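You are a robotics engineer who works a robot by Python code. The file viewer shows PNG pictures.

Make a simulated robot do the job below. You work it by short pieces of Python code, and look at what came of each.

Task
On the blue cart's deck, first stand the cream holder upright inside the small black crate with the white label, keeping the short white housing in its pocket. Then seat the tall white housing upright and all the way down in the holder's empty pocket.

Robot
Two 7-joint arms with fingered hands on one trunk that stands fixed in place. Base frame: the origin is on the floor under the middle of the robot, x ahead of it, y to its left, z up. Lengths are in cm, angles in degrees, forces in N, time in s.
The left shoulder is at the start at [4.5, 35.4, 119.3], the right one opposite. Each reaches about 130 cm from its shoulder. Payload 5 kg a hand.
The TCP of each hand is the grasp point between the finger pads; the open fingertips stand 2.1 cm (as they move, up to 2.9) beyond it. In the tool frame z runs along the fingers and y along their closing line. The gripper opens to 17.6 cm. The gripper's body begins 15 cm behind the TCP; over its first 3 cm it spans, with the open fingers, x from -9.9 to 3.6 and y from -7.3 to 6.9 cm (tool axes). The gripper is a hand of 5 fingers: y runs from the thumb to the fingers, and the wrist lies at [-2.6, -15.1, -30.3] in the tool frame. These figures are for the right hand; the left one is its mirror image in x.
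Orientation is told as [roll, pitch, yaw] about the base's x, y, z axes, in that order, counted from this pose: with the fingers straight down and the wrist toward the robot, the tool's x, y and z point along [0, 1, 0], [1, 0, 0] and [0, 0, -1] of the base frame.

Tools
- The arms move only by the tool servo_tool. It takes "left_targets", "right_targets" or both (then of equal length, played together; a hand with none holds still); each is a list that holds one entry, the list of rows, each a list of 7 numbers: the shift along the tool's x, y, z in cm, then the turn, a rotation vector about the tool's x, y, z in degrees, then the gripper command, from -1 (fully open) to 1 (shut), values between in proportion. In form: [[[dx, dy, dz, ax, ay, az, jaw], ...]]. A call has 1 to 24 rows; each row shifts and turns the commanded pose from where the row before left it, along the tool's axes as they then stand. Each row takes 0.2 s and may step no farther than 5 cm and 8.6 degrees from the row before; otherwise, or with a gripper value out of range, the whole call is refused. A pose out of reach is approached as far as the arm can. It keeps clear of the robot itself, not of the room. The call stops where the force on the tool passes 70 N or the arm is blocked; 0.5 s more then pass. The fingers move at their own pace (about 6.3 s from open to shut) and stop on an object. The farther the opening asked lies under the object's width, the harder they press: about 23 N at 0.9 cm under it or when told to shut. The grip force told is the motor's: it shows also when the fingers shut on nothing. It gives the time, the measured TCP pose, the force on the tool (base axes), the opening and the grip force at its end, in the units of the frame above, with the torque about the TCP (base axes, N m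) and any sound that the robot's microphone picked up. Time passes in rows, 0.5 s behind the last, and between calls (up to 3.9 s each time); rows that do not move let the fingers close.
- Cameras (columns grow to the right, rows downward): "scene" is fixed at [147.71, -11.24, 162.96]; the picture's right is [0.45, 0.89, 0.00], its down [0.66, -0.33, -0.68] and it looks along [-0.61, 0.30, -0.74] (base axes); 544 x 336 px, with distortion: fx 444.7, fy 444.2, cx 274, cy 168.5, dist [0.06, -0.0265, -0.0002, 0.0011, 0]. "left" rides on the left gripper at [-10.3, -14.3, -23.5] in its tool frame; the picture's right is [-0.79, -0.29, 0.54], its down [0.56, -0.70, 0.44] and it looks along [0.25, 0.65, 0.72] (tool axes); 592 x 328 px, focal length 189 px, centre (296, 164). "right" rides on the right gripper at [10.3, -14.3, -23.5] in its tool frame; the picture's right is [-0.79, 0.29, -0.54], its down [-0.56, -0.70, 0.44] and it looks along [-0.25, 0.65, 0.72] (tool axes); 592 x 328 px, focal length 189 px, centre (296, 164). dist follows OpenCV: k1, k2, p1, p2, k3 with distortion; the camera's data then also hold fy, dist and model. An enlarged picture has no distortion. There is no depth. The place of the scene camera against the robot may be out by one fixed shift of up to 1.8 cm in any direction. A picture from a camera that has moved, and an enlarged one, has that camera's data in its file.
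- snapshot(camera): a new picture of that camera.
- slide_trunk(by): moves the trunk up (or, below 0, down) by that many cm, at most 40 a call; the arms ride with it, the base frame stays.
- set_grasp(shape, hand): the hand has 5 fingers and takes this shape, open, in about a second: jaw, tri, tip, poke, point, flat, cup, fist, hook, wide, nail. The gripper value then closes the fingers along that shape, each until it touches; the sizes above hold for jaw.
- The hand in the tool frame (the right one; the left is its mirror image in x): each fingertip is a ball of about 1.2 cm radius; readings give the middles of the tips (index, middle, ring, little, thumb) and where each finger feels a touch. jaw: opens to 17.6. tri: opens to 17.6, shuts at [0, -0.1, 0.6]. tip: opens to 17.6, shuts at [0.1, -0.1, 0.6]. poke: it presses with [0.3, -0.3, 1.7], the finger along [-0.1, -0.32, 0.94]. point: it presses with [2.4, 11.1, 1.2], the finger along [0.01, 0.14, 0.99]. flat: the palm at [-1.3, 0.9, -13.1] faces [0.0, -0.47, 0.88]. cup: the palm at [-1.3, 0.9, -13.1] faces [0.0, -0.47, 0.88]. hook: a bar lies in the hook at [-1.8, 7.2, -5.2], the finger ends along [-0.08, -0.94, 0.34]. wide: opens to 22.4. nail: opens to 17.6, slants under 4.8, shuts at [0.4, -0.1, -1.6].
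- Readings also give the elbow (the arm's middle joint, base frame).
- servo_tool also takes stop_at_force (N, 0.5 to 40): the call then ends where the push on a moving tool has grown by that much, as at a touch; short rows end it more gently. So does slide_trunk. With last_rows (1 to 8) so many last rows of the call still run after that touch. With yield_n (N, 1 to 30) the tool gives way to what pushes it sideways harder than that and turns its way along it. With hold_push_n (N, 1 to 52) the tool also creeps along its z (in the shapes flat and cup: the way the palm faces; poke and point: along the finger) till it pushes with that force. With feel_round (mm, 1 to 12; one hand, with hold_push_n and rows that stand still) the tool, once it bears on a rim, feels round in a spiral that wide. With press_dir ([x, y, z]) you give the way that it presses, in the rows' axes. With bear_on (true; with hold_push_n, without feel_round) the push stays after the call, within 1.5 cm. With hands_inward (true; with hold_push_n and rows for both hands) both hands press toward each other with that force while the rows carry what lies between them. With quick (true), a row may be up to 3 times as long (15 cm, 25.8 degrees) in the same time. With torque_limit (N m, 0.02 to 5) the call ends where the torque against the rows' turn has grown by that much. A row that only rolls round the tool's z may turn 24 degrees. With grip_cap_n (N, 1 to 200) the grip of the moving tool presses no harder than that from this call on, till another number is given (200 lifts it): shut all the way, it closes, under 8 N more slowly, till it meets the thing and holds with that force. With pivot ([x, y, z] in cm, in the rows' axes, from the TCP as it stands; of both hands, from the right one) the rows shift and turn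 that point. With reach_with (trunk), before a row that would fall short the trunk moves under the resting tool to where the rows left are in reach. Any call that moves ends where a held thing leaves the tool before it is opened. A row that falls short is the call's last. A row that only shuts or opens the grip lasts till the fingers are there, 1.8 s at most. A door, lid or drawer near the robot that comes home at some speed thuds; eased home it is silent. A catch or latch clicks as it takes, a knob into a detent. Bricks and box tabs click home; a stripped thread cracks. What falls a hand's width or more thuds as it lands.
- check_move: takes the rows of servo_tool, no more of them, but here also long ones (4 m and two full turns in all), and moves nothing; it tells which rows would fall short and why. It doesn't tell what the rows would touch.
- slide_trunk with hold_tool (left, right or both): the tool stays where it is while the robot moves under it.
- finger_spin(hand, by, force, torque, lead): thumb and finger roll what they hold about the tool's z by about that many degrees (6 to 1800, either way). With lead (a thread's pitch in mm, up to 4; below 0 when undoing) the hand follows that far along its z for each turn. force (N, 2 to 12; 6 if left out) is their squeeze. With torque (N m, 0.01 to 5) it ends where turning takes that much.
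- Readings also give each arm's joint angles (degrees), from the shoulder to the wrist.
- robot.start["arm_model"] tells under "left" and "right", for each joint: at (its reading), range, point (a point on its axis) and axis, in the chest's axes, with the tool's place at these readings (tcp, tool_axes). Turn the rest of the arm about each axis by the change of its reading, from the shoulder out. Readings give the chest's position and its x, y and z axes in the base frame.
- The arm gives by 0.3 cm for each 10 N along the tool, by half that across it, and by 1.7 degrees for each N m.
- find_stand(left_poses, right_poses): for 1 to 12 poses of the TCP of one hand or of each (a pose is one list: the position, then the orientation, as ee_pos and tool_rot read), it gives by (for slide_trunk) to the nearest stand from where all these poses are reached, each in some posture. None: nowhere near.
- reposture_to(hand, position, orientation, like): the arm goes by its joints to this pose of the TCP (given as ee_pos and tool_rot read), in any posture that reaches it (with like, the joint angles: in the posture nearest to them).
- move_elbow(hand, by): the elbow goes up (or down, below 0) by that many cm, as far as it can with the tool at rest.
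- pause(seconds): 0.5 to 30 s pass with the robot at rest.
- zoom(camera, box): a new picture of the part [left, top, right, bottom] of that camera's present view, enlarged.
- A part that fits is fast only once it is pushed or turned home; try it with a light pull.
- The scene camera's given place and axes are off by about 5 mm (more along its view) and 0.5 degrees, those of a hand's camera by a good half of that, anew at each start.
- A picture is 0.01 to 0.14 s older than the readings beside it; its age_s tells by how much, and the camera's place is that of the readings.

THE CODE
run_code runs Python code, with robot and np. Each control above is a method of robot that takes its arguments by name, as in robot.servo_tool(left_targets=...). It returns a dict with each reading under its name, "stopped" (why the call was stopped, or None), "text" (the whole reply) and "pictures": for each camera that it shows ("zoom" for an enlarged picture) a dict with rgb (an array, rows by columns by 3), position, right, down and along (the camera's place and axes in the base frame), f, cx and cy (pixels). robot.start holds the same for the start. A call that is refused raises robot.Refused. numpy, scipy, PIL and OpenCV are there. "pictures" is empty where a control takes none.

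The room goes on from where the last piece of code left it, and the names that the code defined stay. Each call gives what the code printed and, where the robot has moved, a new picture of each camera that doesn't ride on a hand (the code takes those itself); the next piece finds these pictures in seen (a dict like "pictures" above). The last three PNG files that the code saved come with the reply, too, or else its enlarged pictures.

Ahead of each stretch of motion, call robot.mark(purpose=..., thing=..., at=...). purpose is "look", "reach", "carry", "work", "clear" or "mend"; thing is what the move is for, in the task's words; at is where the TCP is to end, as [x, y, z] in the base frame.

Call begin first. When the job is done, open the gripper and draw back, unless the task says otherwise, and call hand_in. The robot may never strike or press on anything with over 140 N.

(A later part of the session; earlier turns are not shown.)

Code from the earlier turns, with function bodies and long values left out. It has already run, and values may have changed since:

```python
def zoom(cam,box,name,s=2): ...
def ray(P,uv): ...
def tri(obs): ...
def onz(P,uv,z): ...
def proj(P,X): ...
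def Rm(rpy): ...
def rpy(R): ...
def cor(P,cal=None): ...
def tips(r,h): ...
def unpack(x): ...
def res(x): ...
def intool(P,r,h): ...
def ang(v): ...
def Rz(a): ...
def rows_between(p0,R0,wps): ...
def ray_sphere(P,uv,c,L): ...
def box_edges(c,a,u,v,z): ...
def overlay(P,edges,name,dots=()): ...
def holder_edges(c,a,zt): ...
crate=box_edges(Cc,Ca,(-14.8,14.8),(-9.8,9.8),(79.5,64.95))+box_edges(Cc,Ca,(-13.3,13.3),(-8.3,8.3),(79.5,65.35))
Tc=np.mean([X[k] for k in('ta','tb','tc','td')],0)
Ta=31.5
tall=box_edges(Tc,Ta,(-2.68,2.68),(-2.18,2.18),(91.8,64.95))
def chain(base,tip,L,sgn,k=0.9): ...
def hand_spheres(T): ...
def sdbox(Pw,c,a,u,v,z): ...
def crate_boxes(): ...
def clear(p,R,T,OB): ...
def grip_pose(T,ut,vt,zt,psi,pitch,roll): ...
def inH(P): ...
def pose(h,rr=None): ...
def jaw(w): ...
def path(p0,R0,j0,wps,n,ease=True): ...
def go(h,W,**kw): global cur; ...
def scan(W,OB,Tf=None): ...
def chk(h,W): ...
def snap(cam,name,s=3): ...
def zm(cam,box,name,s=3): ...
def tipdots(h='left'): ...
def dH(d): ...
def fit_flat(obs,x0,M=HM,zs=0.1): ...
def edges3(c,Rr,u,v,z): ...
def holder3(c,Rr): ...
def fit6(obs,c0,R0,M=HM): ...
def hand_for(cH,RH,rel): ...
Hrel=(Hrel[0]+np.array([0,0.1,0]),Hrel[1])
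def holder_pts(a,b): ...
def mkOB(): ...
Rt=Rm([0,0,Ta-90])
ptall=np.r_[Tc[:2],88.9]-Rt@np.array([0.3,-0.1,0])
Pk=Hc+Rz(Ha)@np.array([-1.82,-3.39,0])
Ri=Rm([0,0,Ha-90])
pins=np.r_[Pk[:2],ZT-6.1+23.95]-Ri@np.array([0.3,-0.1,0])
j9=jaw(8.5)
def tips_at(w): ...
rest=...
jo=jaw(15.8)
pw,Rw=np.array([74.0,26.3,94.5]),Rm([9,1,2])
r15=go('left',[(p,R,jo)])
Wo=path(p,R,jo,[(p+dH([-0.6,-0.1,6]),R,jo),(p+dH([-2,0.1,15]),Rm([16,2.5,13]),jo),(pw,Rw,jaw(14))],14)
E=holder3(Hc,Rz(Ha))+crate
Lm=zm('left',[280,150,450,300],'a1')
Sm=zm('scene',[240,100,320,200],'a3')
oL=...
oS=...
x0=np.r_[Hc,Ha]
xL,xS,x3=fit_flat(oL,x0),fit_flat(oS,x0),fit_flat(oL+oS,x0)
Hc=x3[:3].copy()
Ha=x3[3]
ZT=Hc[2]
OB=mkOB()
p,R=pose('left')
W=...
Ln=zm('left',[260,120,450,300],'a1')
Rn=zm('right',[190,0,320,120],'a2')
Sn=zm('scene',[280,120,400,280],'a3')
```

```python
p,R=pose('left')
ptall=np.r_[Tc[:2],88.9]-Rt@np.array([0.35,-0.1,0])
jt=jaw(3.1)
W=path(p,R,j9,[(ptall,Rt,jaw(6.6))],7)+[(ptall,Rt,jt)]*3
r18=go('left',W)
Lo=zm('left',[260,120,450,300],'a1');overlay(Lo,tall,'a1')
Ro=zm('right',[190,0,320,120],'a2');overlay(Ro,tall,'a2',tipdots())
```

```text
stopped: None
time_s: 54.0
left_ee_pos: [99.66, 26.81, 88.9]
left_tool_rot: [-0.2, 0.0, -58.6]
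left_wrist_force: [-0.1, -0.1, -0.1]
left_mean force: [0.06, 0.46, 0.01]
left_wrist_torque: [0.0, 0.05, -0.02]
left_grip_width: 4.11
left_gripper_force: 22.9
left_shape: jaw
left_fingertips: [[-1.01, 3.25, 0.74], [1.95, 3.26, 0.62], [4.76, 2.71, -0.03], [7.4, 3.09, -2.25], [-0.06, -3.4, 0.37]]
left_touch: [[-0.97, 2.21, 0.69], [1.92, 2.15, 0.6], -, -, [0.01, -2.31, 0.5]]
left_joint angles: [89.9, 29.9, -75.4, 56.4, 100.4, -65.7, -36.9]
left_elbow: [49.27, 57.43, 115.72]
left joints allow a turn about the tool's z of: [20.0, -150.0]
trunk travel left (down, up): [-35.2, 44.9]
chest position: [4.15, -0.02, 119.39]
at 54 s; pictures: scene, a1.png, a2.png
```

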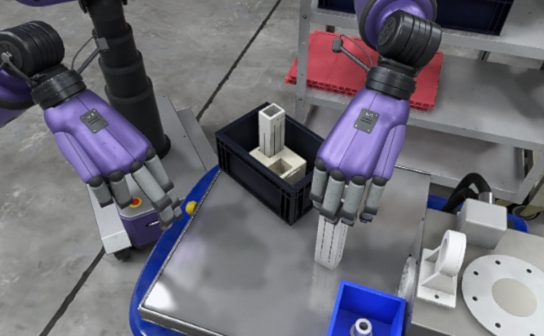

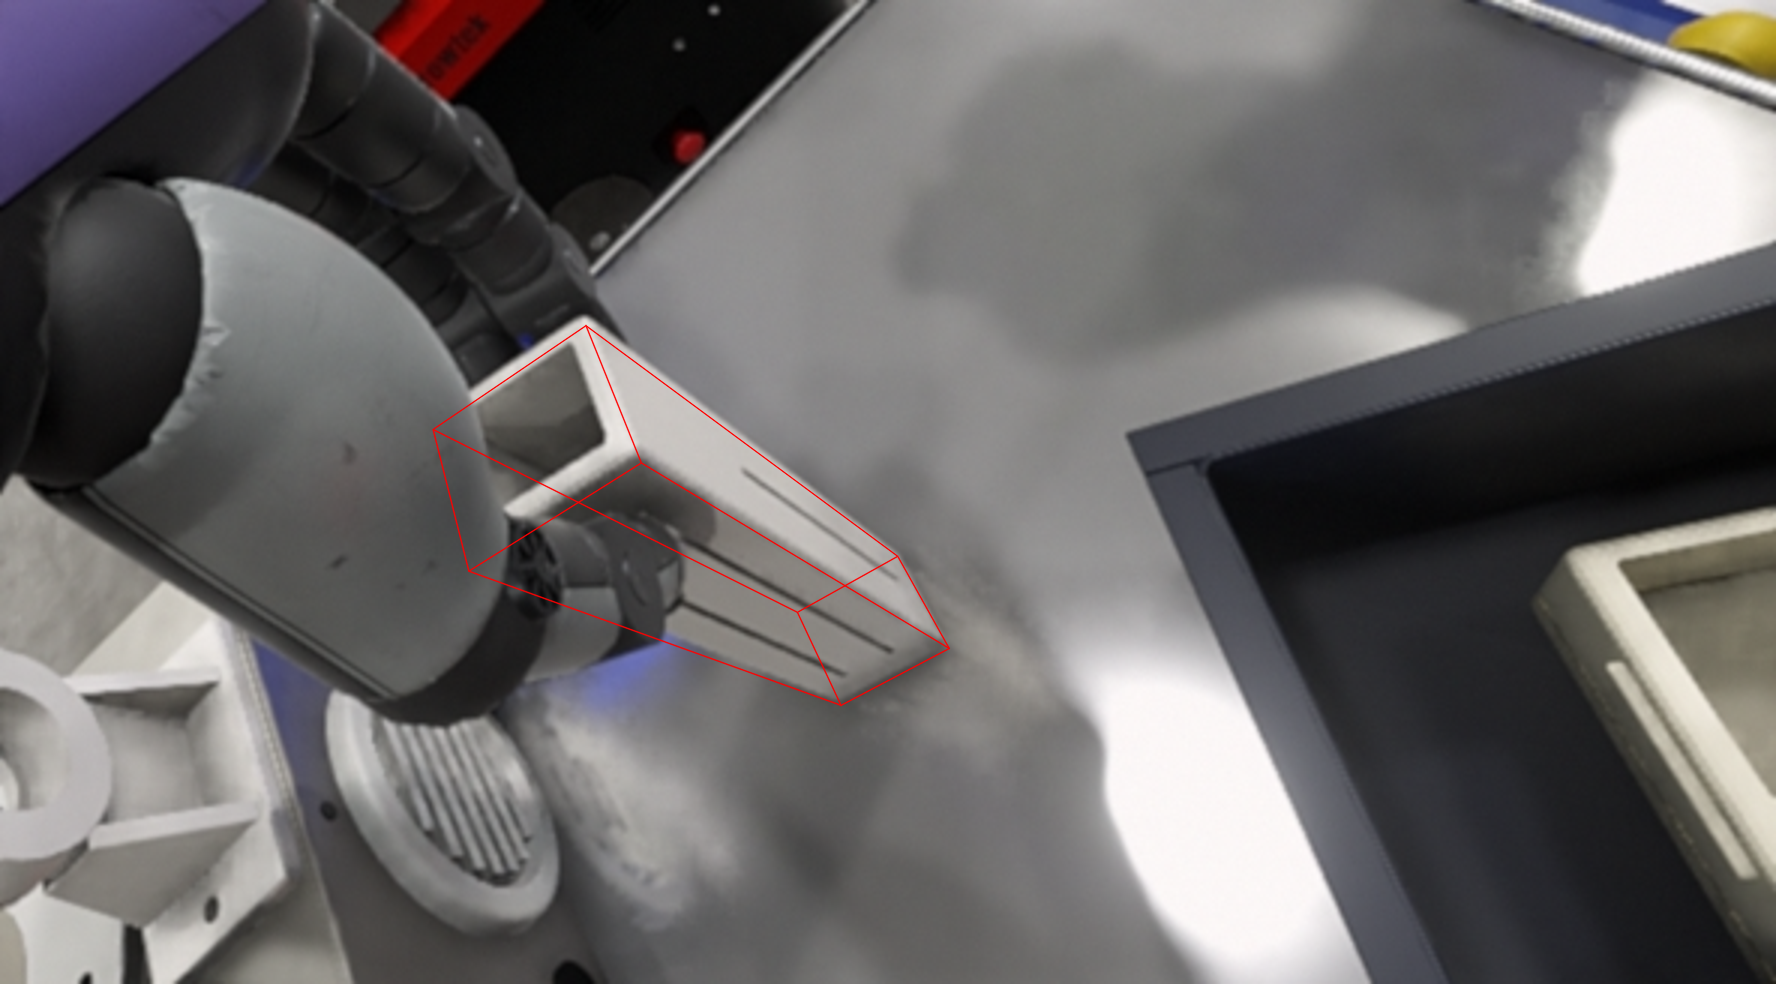

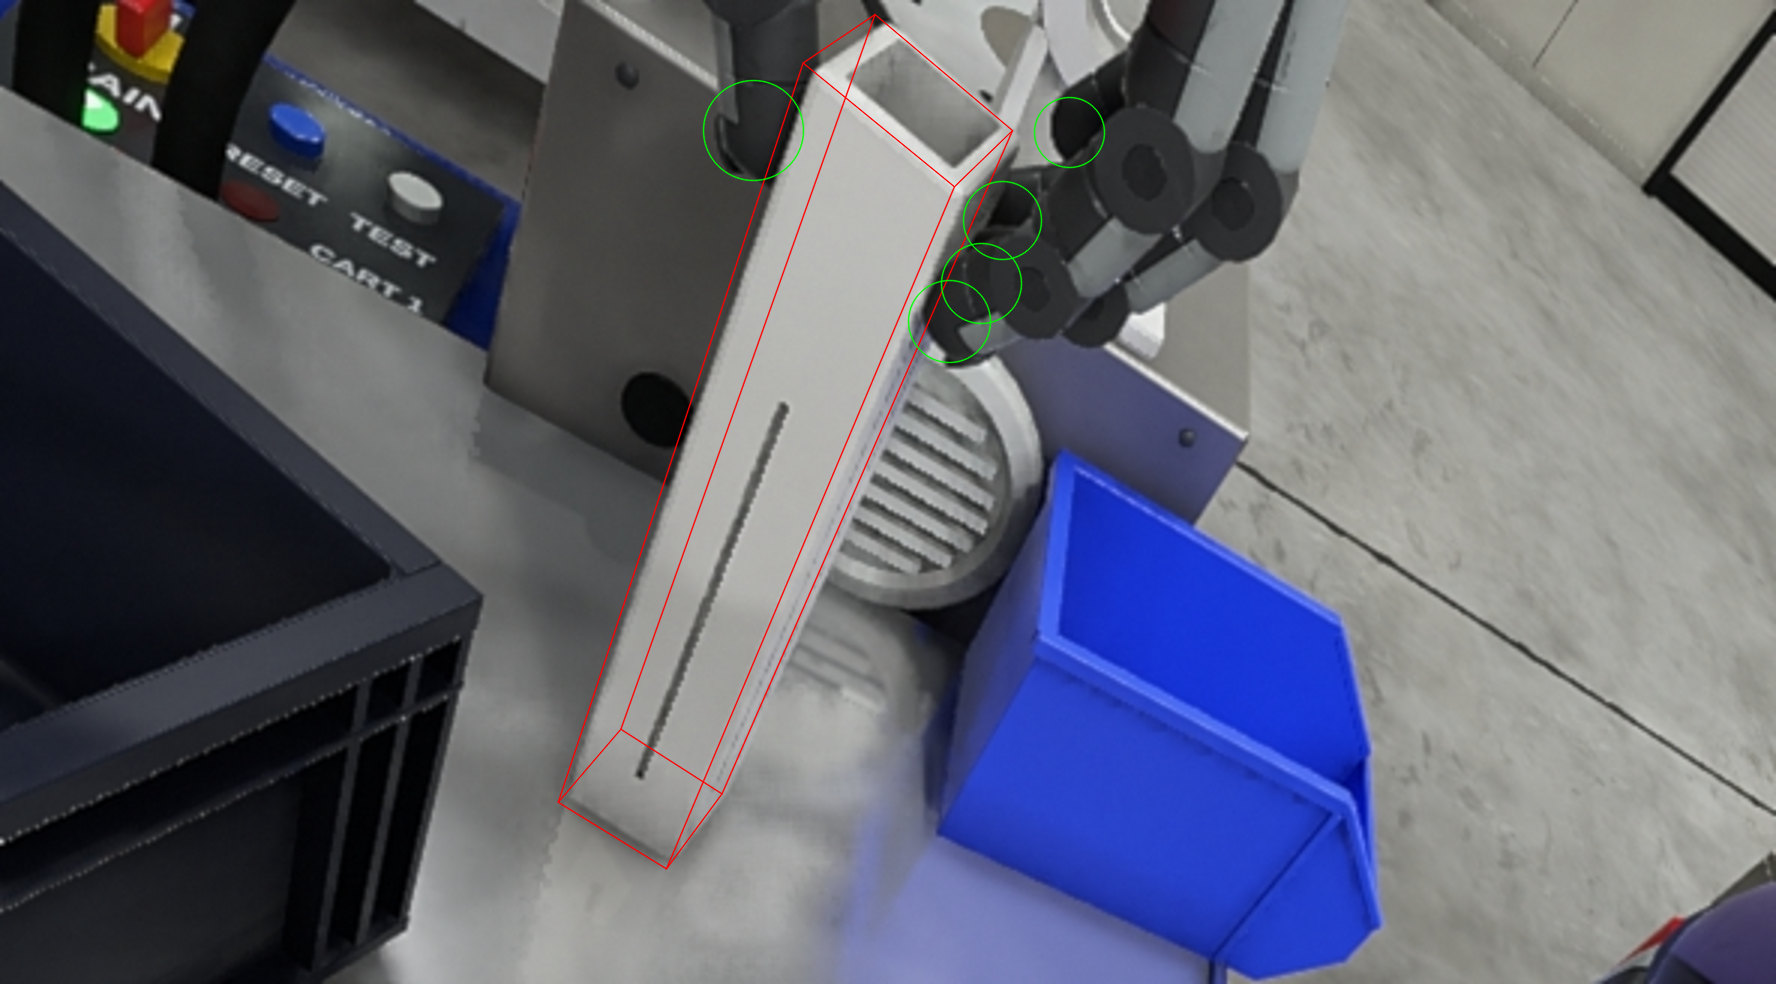

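```python
p,R=pose('left')
Trel=(R.T@(np.r_[Tc[:2],91.8]-p)+np.array([0,0.15,0]),R.T@Rz(Ta))
TL_=26.85
def tall3(c,Rr): return edges3(c,Rr,(-2.68,2.68),(-2.18,2.18),(0,-TL_))
Pk=Hc+Rz(Ha)@np.array([-1.82,-3.39,0]);print(Pk)
c=p+R@Trel[0]
kw=[(c+[-0.3,0,9],Ta+2),(np.array([95,27,109.3]),Ta+18),(np.array([85,27.3,111]),Ta+50),(np.r_[(Pk+dH([0,-3,0]))[:2],110.5],Ha-3),(np.r_[(Pk+dH([0,-0.7,0]))[:2],106.5],Ha)]
W=path(p,R,jt,[(*hand_for(a,Rz(b),Trel),jt) for a,b in kw],22)
def tall_pts(a,b):
    return np.array([e0+(e1-e0)*t for e0,e1 in tall3(a+b@Trel[0],b@Trel[1]) for t in np.linspace(0,1,25)])
ms={o:min(float(sdbox(tall_pts(a,b),*bx).min()) for bx in OB[o] for a,b,_ in W) for o in('crate','short','holder')};print(ms)
pins,Ri=hand_for(np.r_[Pk[:2],ZT-6.1+TL_],Rz(Ha),Trel)
ck=robot.check_move(left_targets=[rows_between(p,R,W+[(pins,Ri,jt)])])['text'];print(ck)
if min(ms.values())>2.3 and 'every row is in reach' in ck:
    robot.mark(purpose='carry',thing='tall white housing',at=[float(x) for x in pins])
    r19=go('left',W)
    p,R=pose('left');E=holder3(Hc,Rz(Ha))+tall3(p+R@Trel[0],R@Trel[1])
    Lp=zm('left',[285,165,400,275],'a1');overlay(Lp,E,'a1')
    Rp=zm('right',[20,0,210,130],'a2');overlay(Rp,E,'a2')
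    Sp=zm('scene',[240,50,340,200],'a3');overlay(Sp,E,'a3')
```

```text
[73.5  26.46 73.07]
{'crate': 3.6367199558417735, 'short': 3.1600000000000037, 'holder': 6.579260249794729}
every row is in reach
left fingertips at the last pose, as now bent (base frame): [[76.7, 26.0, 90.2], [75.8, 28.8, 90.3], [74.5, 31.4, 90.9], [74.1, 34.0, 93.1], [70.1, 25.0, 90.5]]
stopped: None
time_s: 58.9
left_ee_pos: [73.86, 26.17, 103.64]
left_tool_rot: [0.0, 0.1, 16.8]
left_wrist_force: [0.6, -0.8, -2.6]
left_wrist_torque: [0.01, 0.03, 0.0]
left_grip_width: 4.1
left_gripper_force: 22.7
left_shape: jaw
left_fingertips: [[-1.01, 3.25, 0.74], [1.95, 3.26, 0.62], [4.76, 2.71, -0.03], [7.45, 2.99, -2.26], [-0.01, -3.37, 0.43]]
left_touch: [[-1.04, 2.2, 0.65], [1.89, 2.22, 0.55], -, -, [0.06, -2.38, 0.54]]
left_joint angles: [110.5, 44.2, -88.1, 118.1, 67.3, -95.4, 88.0]
left_elbow: [41.3, 67.5, 129.18]
left joints allow a turn about the tool's z of: [230.0, -120.0]
trunk travel left (down, up): [-35.2, 44.9]
chest position: [4.15, -0.02, 119.33]
at 59 s; pictures: scene, a1.png, a2.png, a3.png
```

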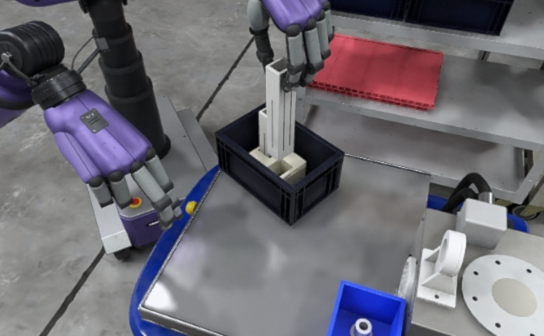

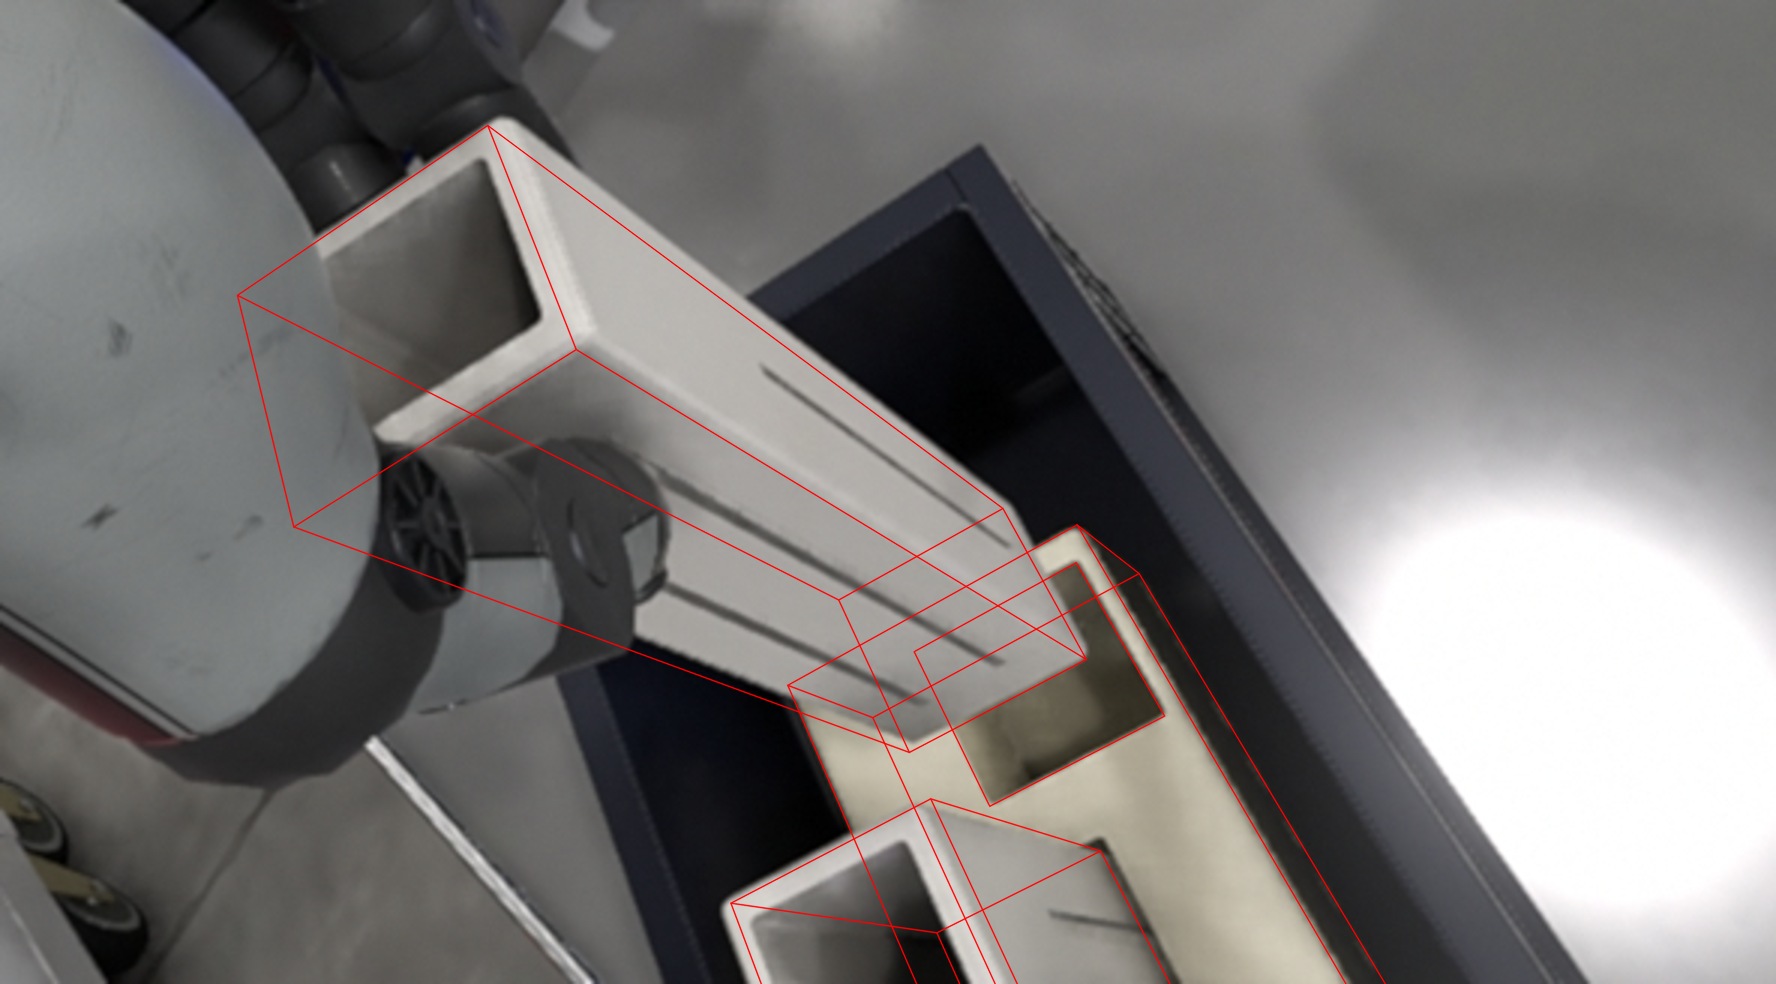

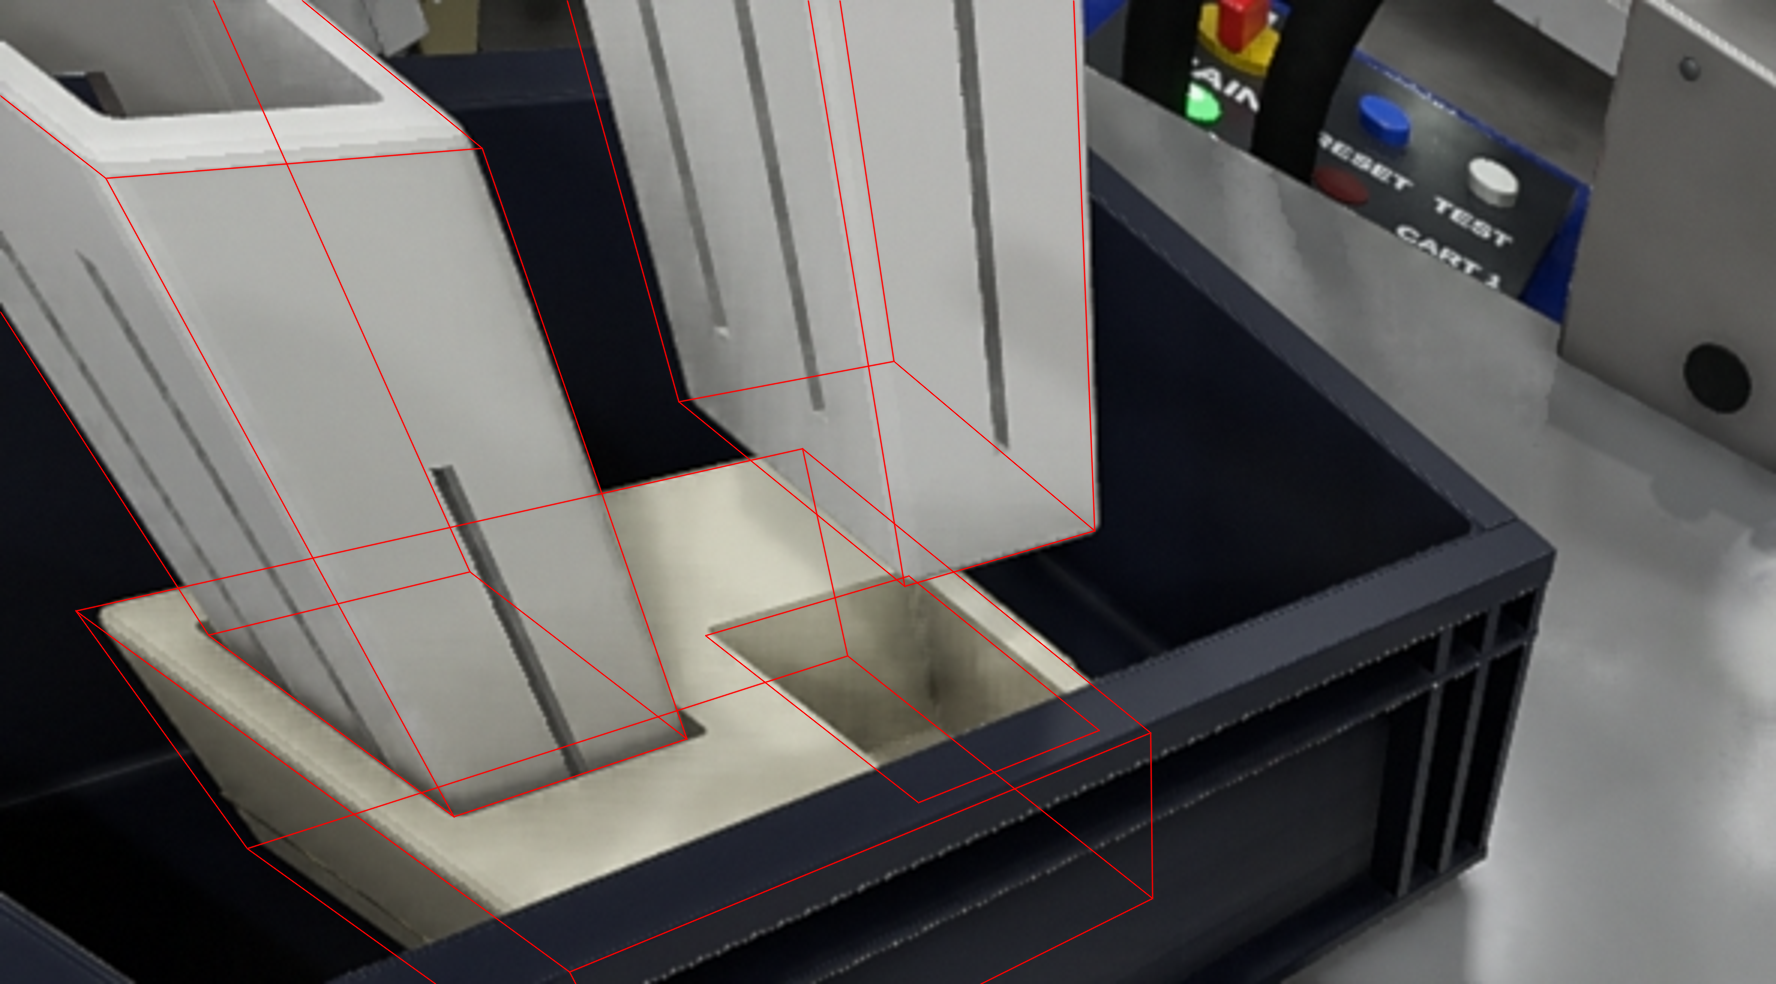

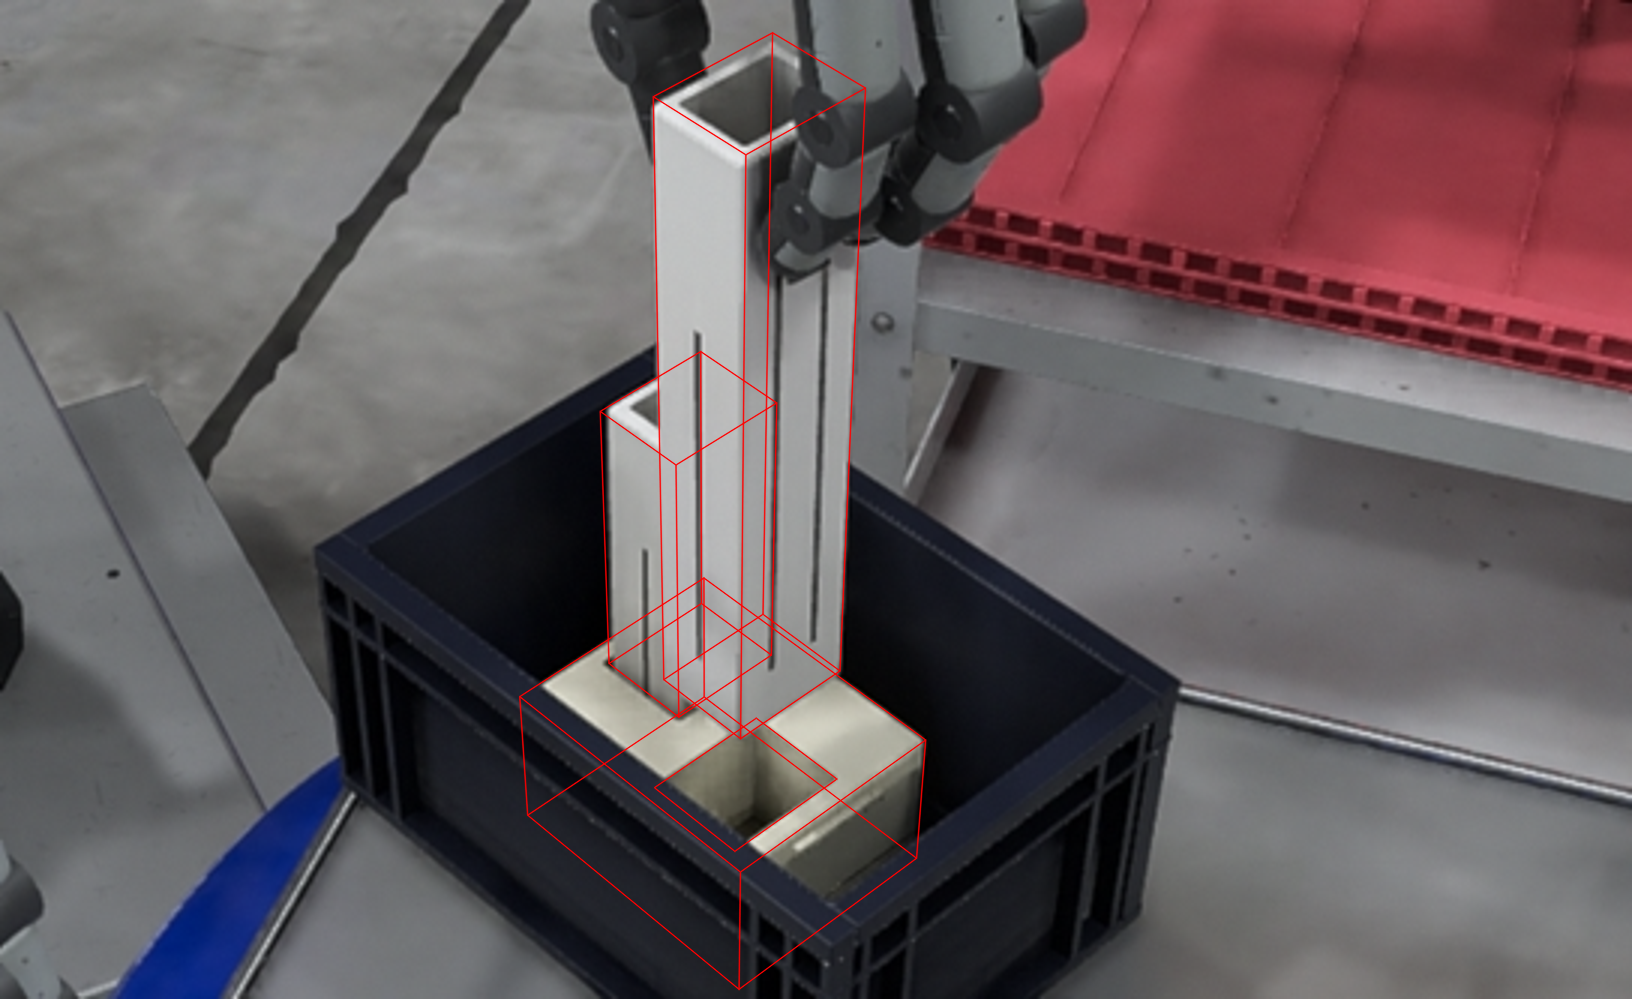

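```python
p,R=pose('left')
ph,Ri=hand_for(np.r_[(Pk+dH([0,0.05,0]))[:2],ZT+0.9+TL_],Rz(Ha),Trel)
r20=go('left',path(p,R,jt,[(ph,Ri,jt)],7))
p,R=pose('left');E=holder3(Hc,Rz(Ha))+tall3(p+R@Trel[0],R@Trel[1])
print('target',ph,rpy(Ri),'foot rel pocket',(p+R@(Trel[0]+Trel[1]@np.array([0,0,-TL_]))-Pk)@Rz(Ha))
Lq=zm('left',[340,208,395,262],'a1')
Rq=zm('right',[85,45,150,110],'a2')
Sq=zm('scene',[262,140,312,185],'a3')
```

```text
stopped: None
time_s: 60.7
left_ee_pos: [73.5, 26.4, 97.92]
left_tool_rot: [-0.3, -0.1, 17.3]
left_wrist_force: [0.1, 0.6, -2.1]
left_wrist_torque: [0.03, 0.04, 0.02]
left_grip_width: 4.06
left_gripper_force: 23.4
left_shape: jaw
left_fingertips: [[-1.14, 3.08, 0.67], [1.99, 3.26, 0.75], [4.76, 2.71, -0.03], [7.45, 2.99, -2.26], [-0.01, -3.37, 0.43]]
left_touch: [[-1.18, 2.22, 0.66], [1.94, 2.18, 0.66], -, -, [-0.04, -2.31, 0.51]]
left_joint angles: [106.8, 45.1, -90.8, 120.7, 62.4, -93.1, 91.5]
left_elbow: [41.69, 68.24, 126.42]
left joints allow a turn about the tool's z of: [240.0, -120.0]
trunk travel left (down, up): [-35.2, 44.9]
chest position: [4.26, -0.01, 119.48]
target [73.33 26.23 97.92] [-0.2   0.   17.02] foot rel pocket [ 0.08 -0.2   0.9 ]
at 61 s; pictures: scene, a1.png, a2.png, a3.png
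```

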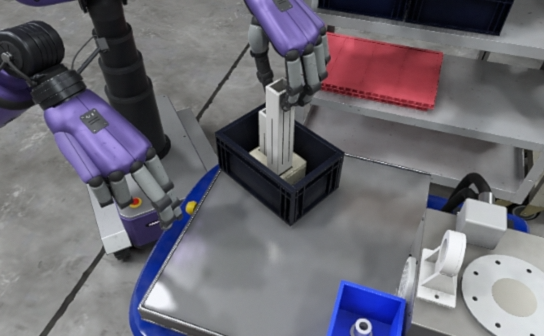

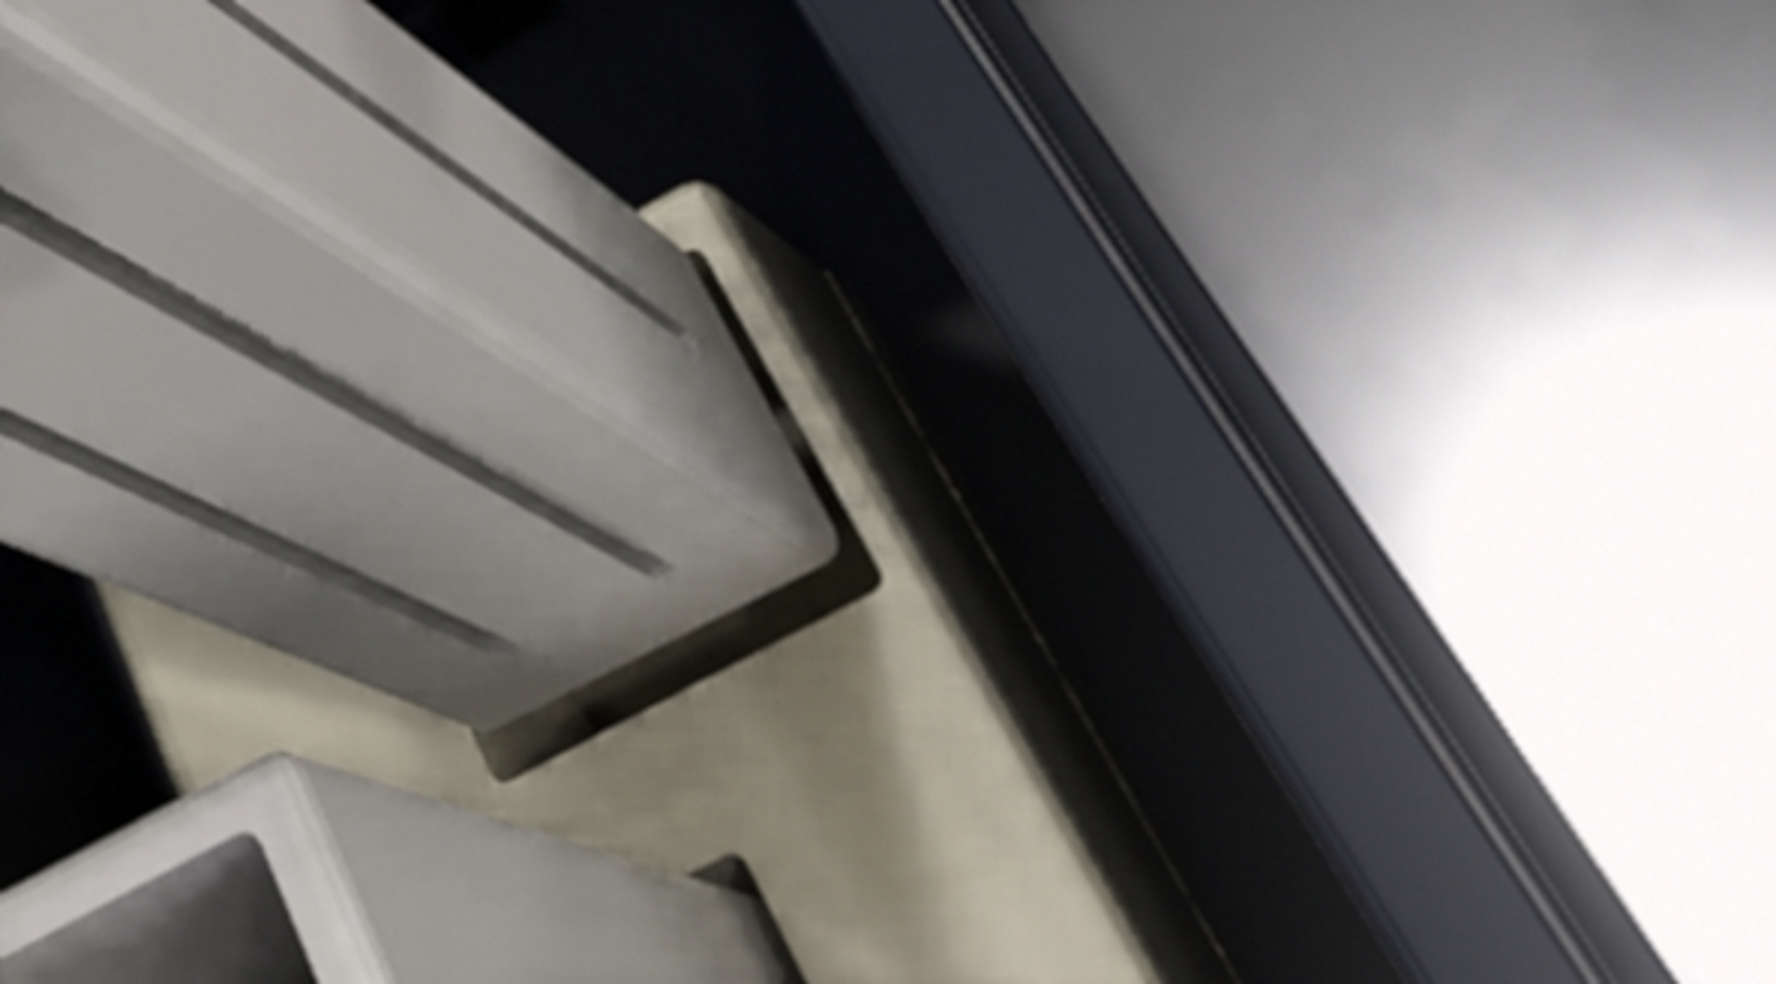

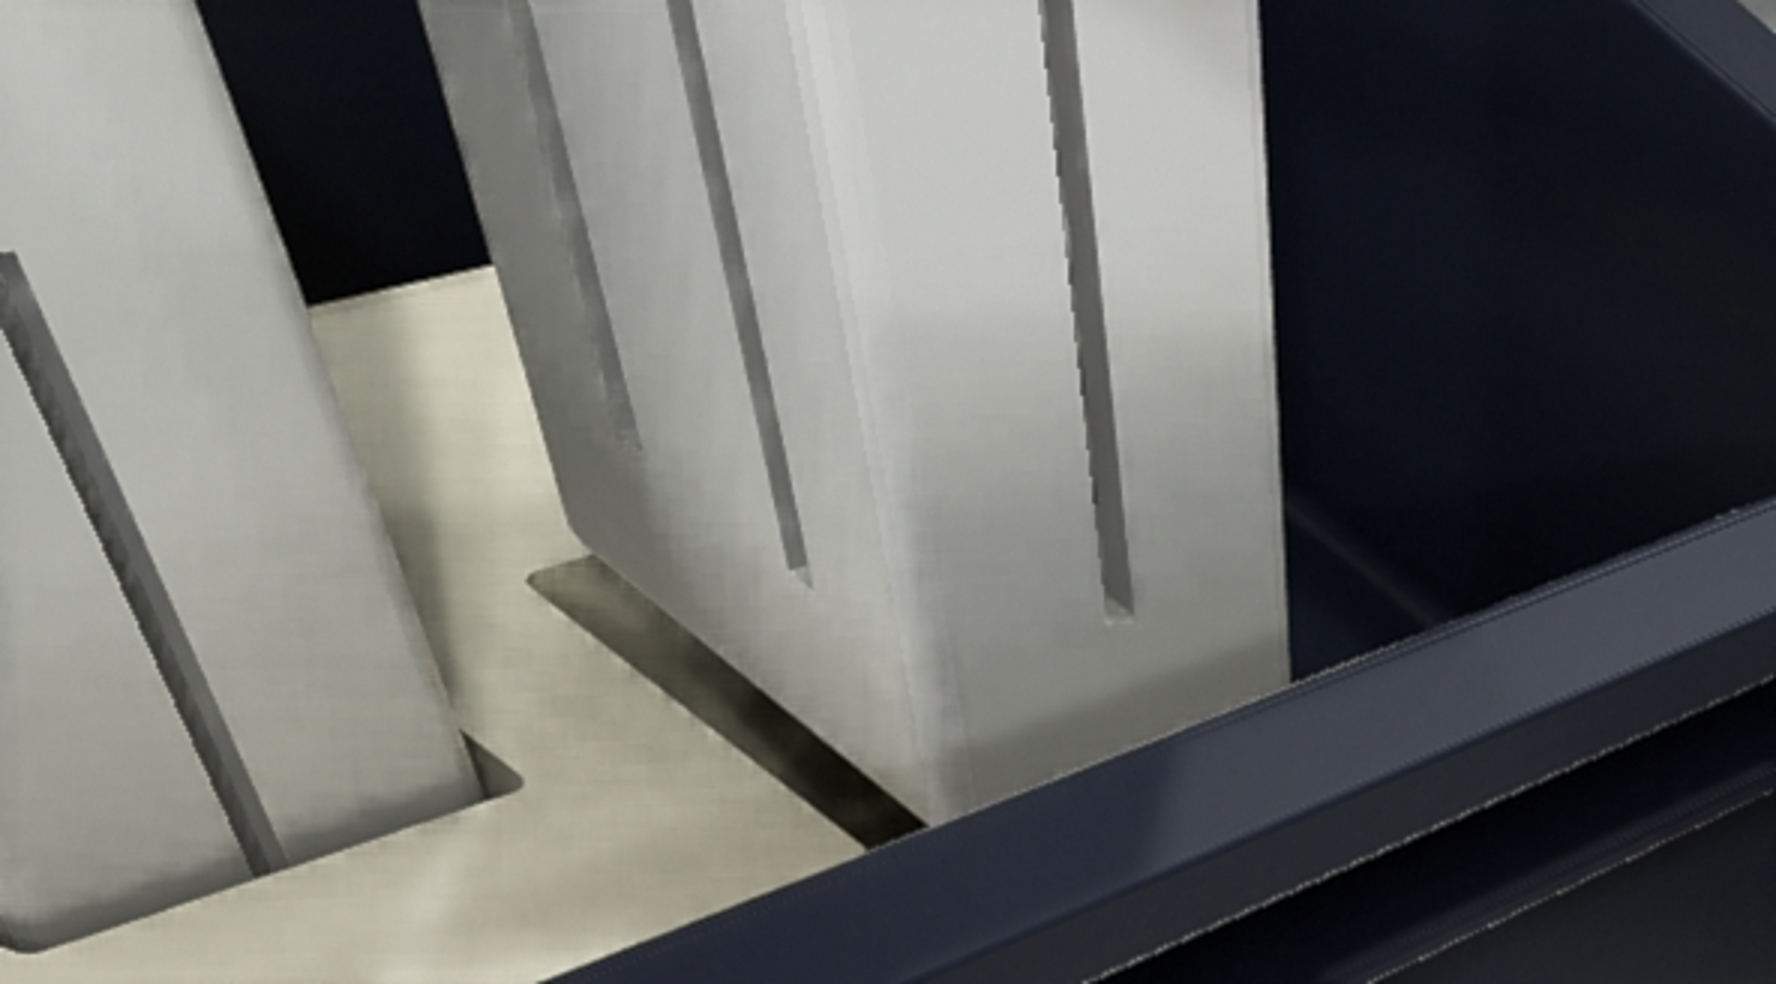

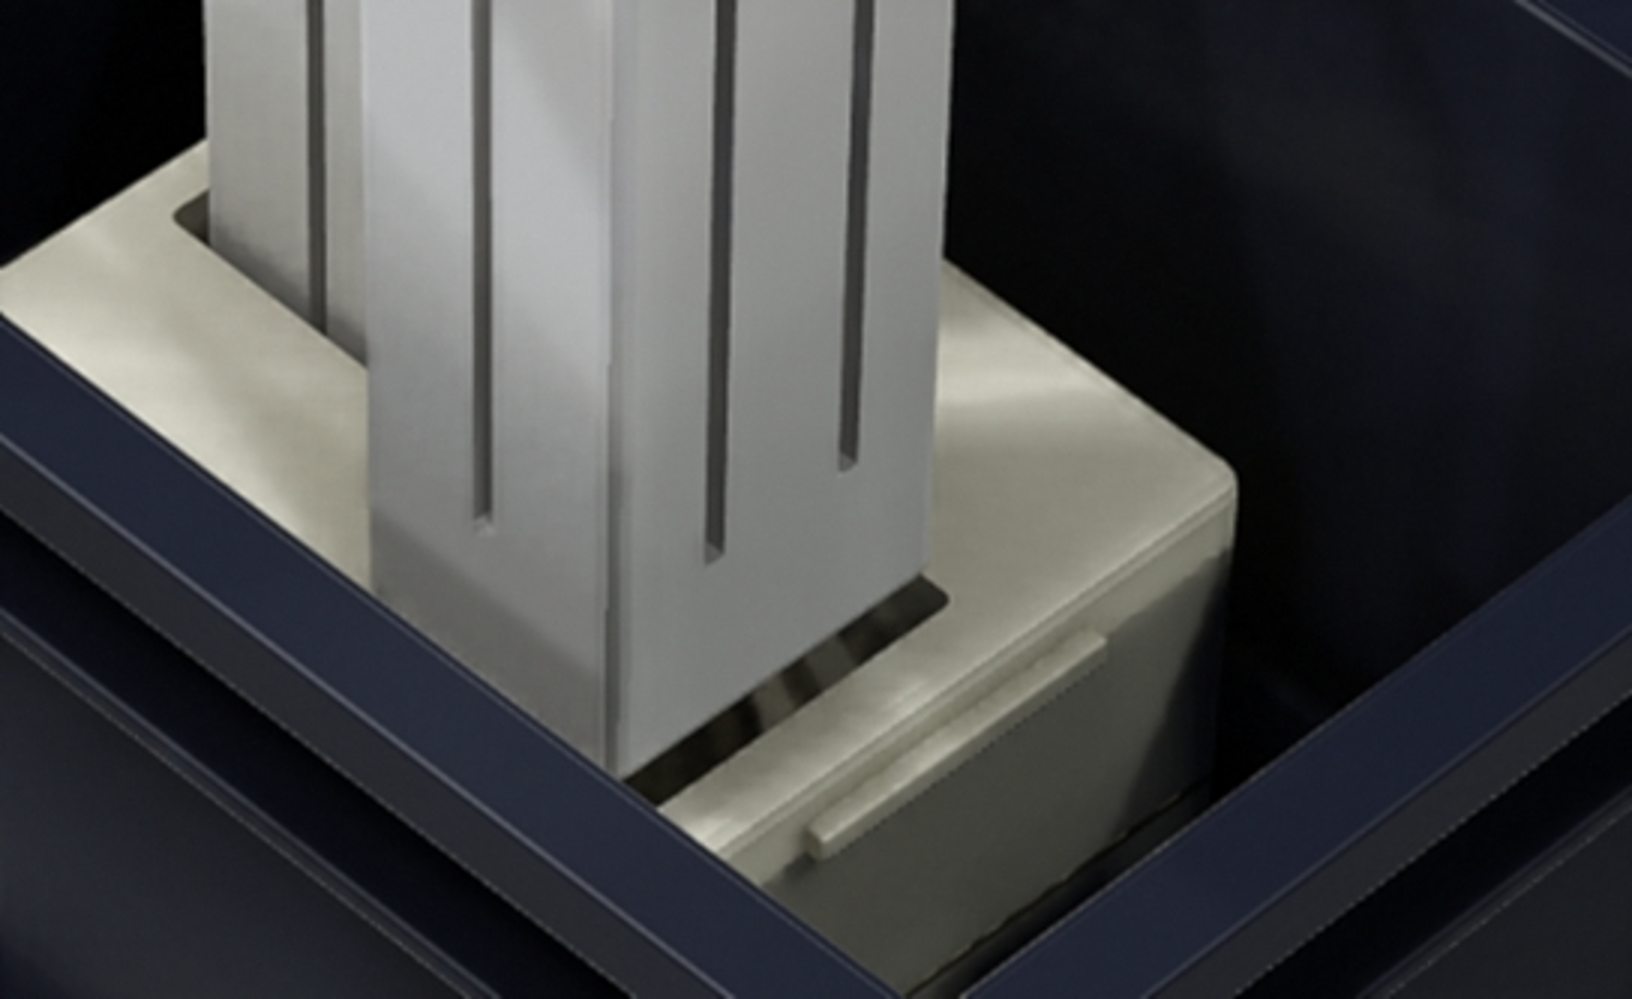

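```python
def uvp(P,uv,z): return ((onz(cor(P),uv,z)-Pk)@Rz(Ha))[:2]
for h in(0.7,0.9,1.1):
    print('h',h)
    for nm,P,hs,ps,ax in(('L +v',Lq,[(520,712),(800,575)],[(540,765),(850,602)],1),('R +v',Rq,[(610,566),(920,822)],[(545,597),(860,845)],1),('S -v',Sq,[(630,775),(915,578)],[(665,800),(935,612)],1),('L -u',Lq,[(705,290),(820,495)],[(720,287),(860,538)],0)):
        a=np.array([uvp(P,q,ZT+h)[ax] for q in hs]);b=np.array([uvp(P,q,ZT)[ax] for q in ps])
        print('  ',nm,a,b,'gap',np.abs(b)-np.abs(a))
print('pocket +u edge L',uvp(Lq,(485,752),ZT),'R',uvp(Rq,(570,561),ZT),'S',uvp(Sq,(935,587),ZT))
for P,n in((Lq,'a1'),(Rq,'a2'),(Sq,'a3')): overlay(P,E,n)
```

```text
h 0.7
   L +v [1.96 2.04] [2.46 2.42] gap [0.5  0.38]
   R +v [1.76 1.88] [2.25 2.26] gap [0.49 0.38]
   S -v [-2.2  -2.24] [-2.33 -2.37] gap [0.13 0.12]
   L -u [-2.62 -2.65] [-2.71 -2.72] gap [0.09 0.07]
h 0.9
   L +v [2.01 2.09] [2.46 2.42] gap [0.45 0.32]
   R +v [1.86 1.97] [2.25 2.26] gap [0.39 0.28]
   S -v [-2.33 -2.37] [-2.33 -2.37] gap [ 0.   -0.01]
   L -u [-2.65 -2.68] [-2.71 -2.72] gap [0.05 0.04]
h 1.1
   L +v [2.06 2.15] [2.46 2.42] gap [0.4  0.27]
   R +v [1.96 2.07] [2.25 2.26] gap [0.29 0.19]
   S -v [-2.46 -2.5 ] [-2.33 -2.37] gap [-0.13 -0.13]
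   L -u [-2.68 -2.71] [-2.71 -2.72] gap [0.02 0.01]
pocket +u edge L [3.04 2.01] R [3.06 1.69] S [ 2.93 -2.07]
at 61 s; pictures: a1.png, a2.png, a3.png
```

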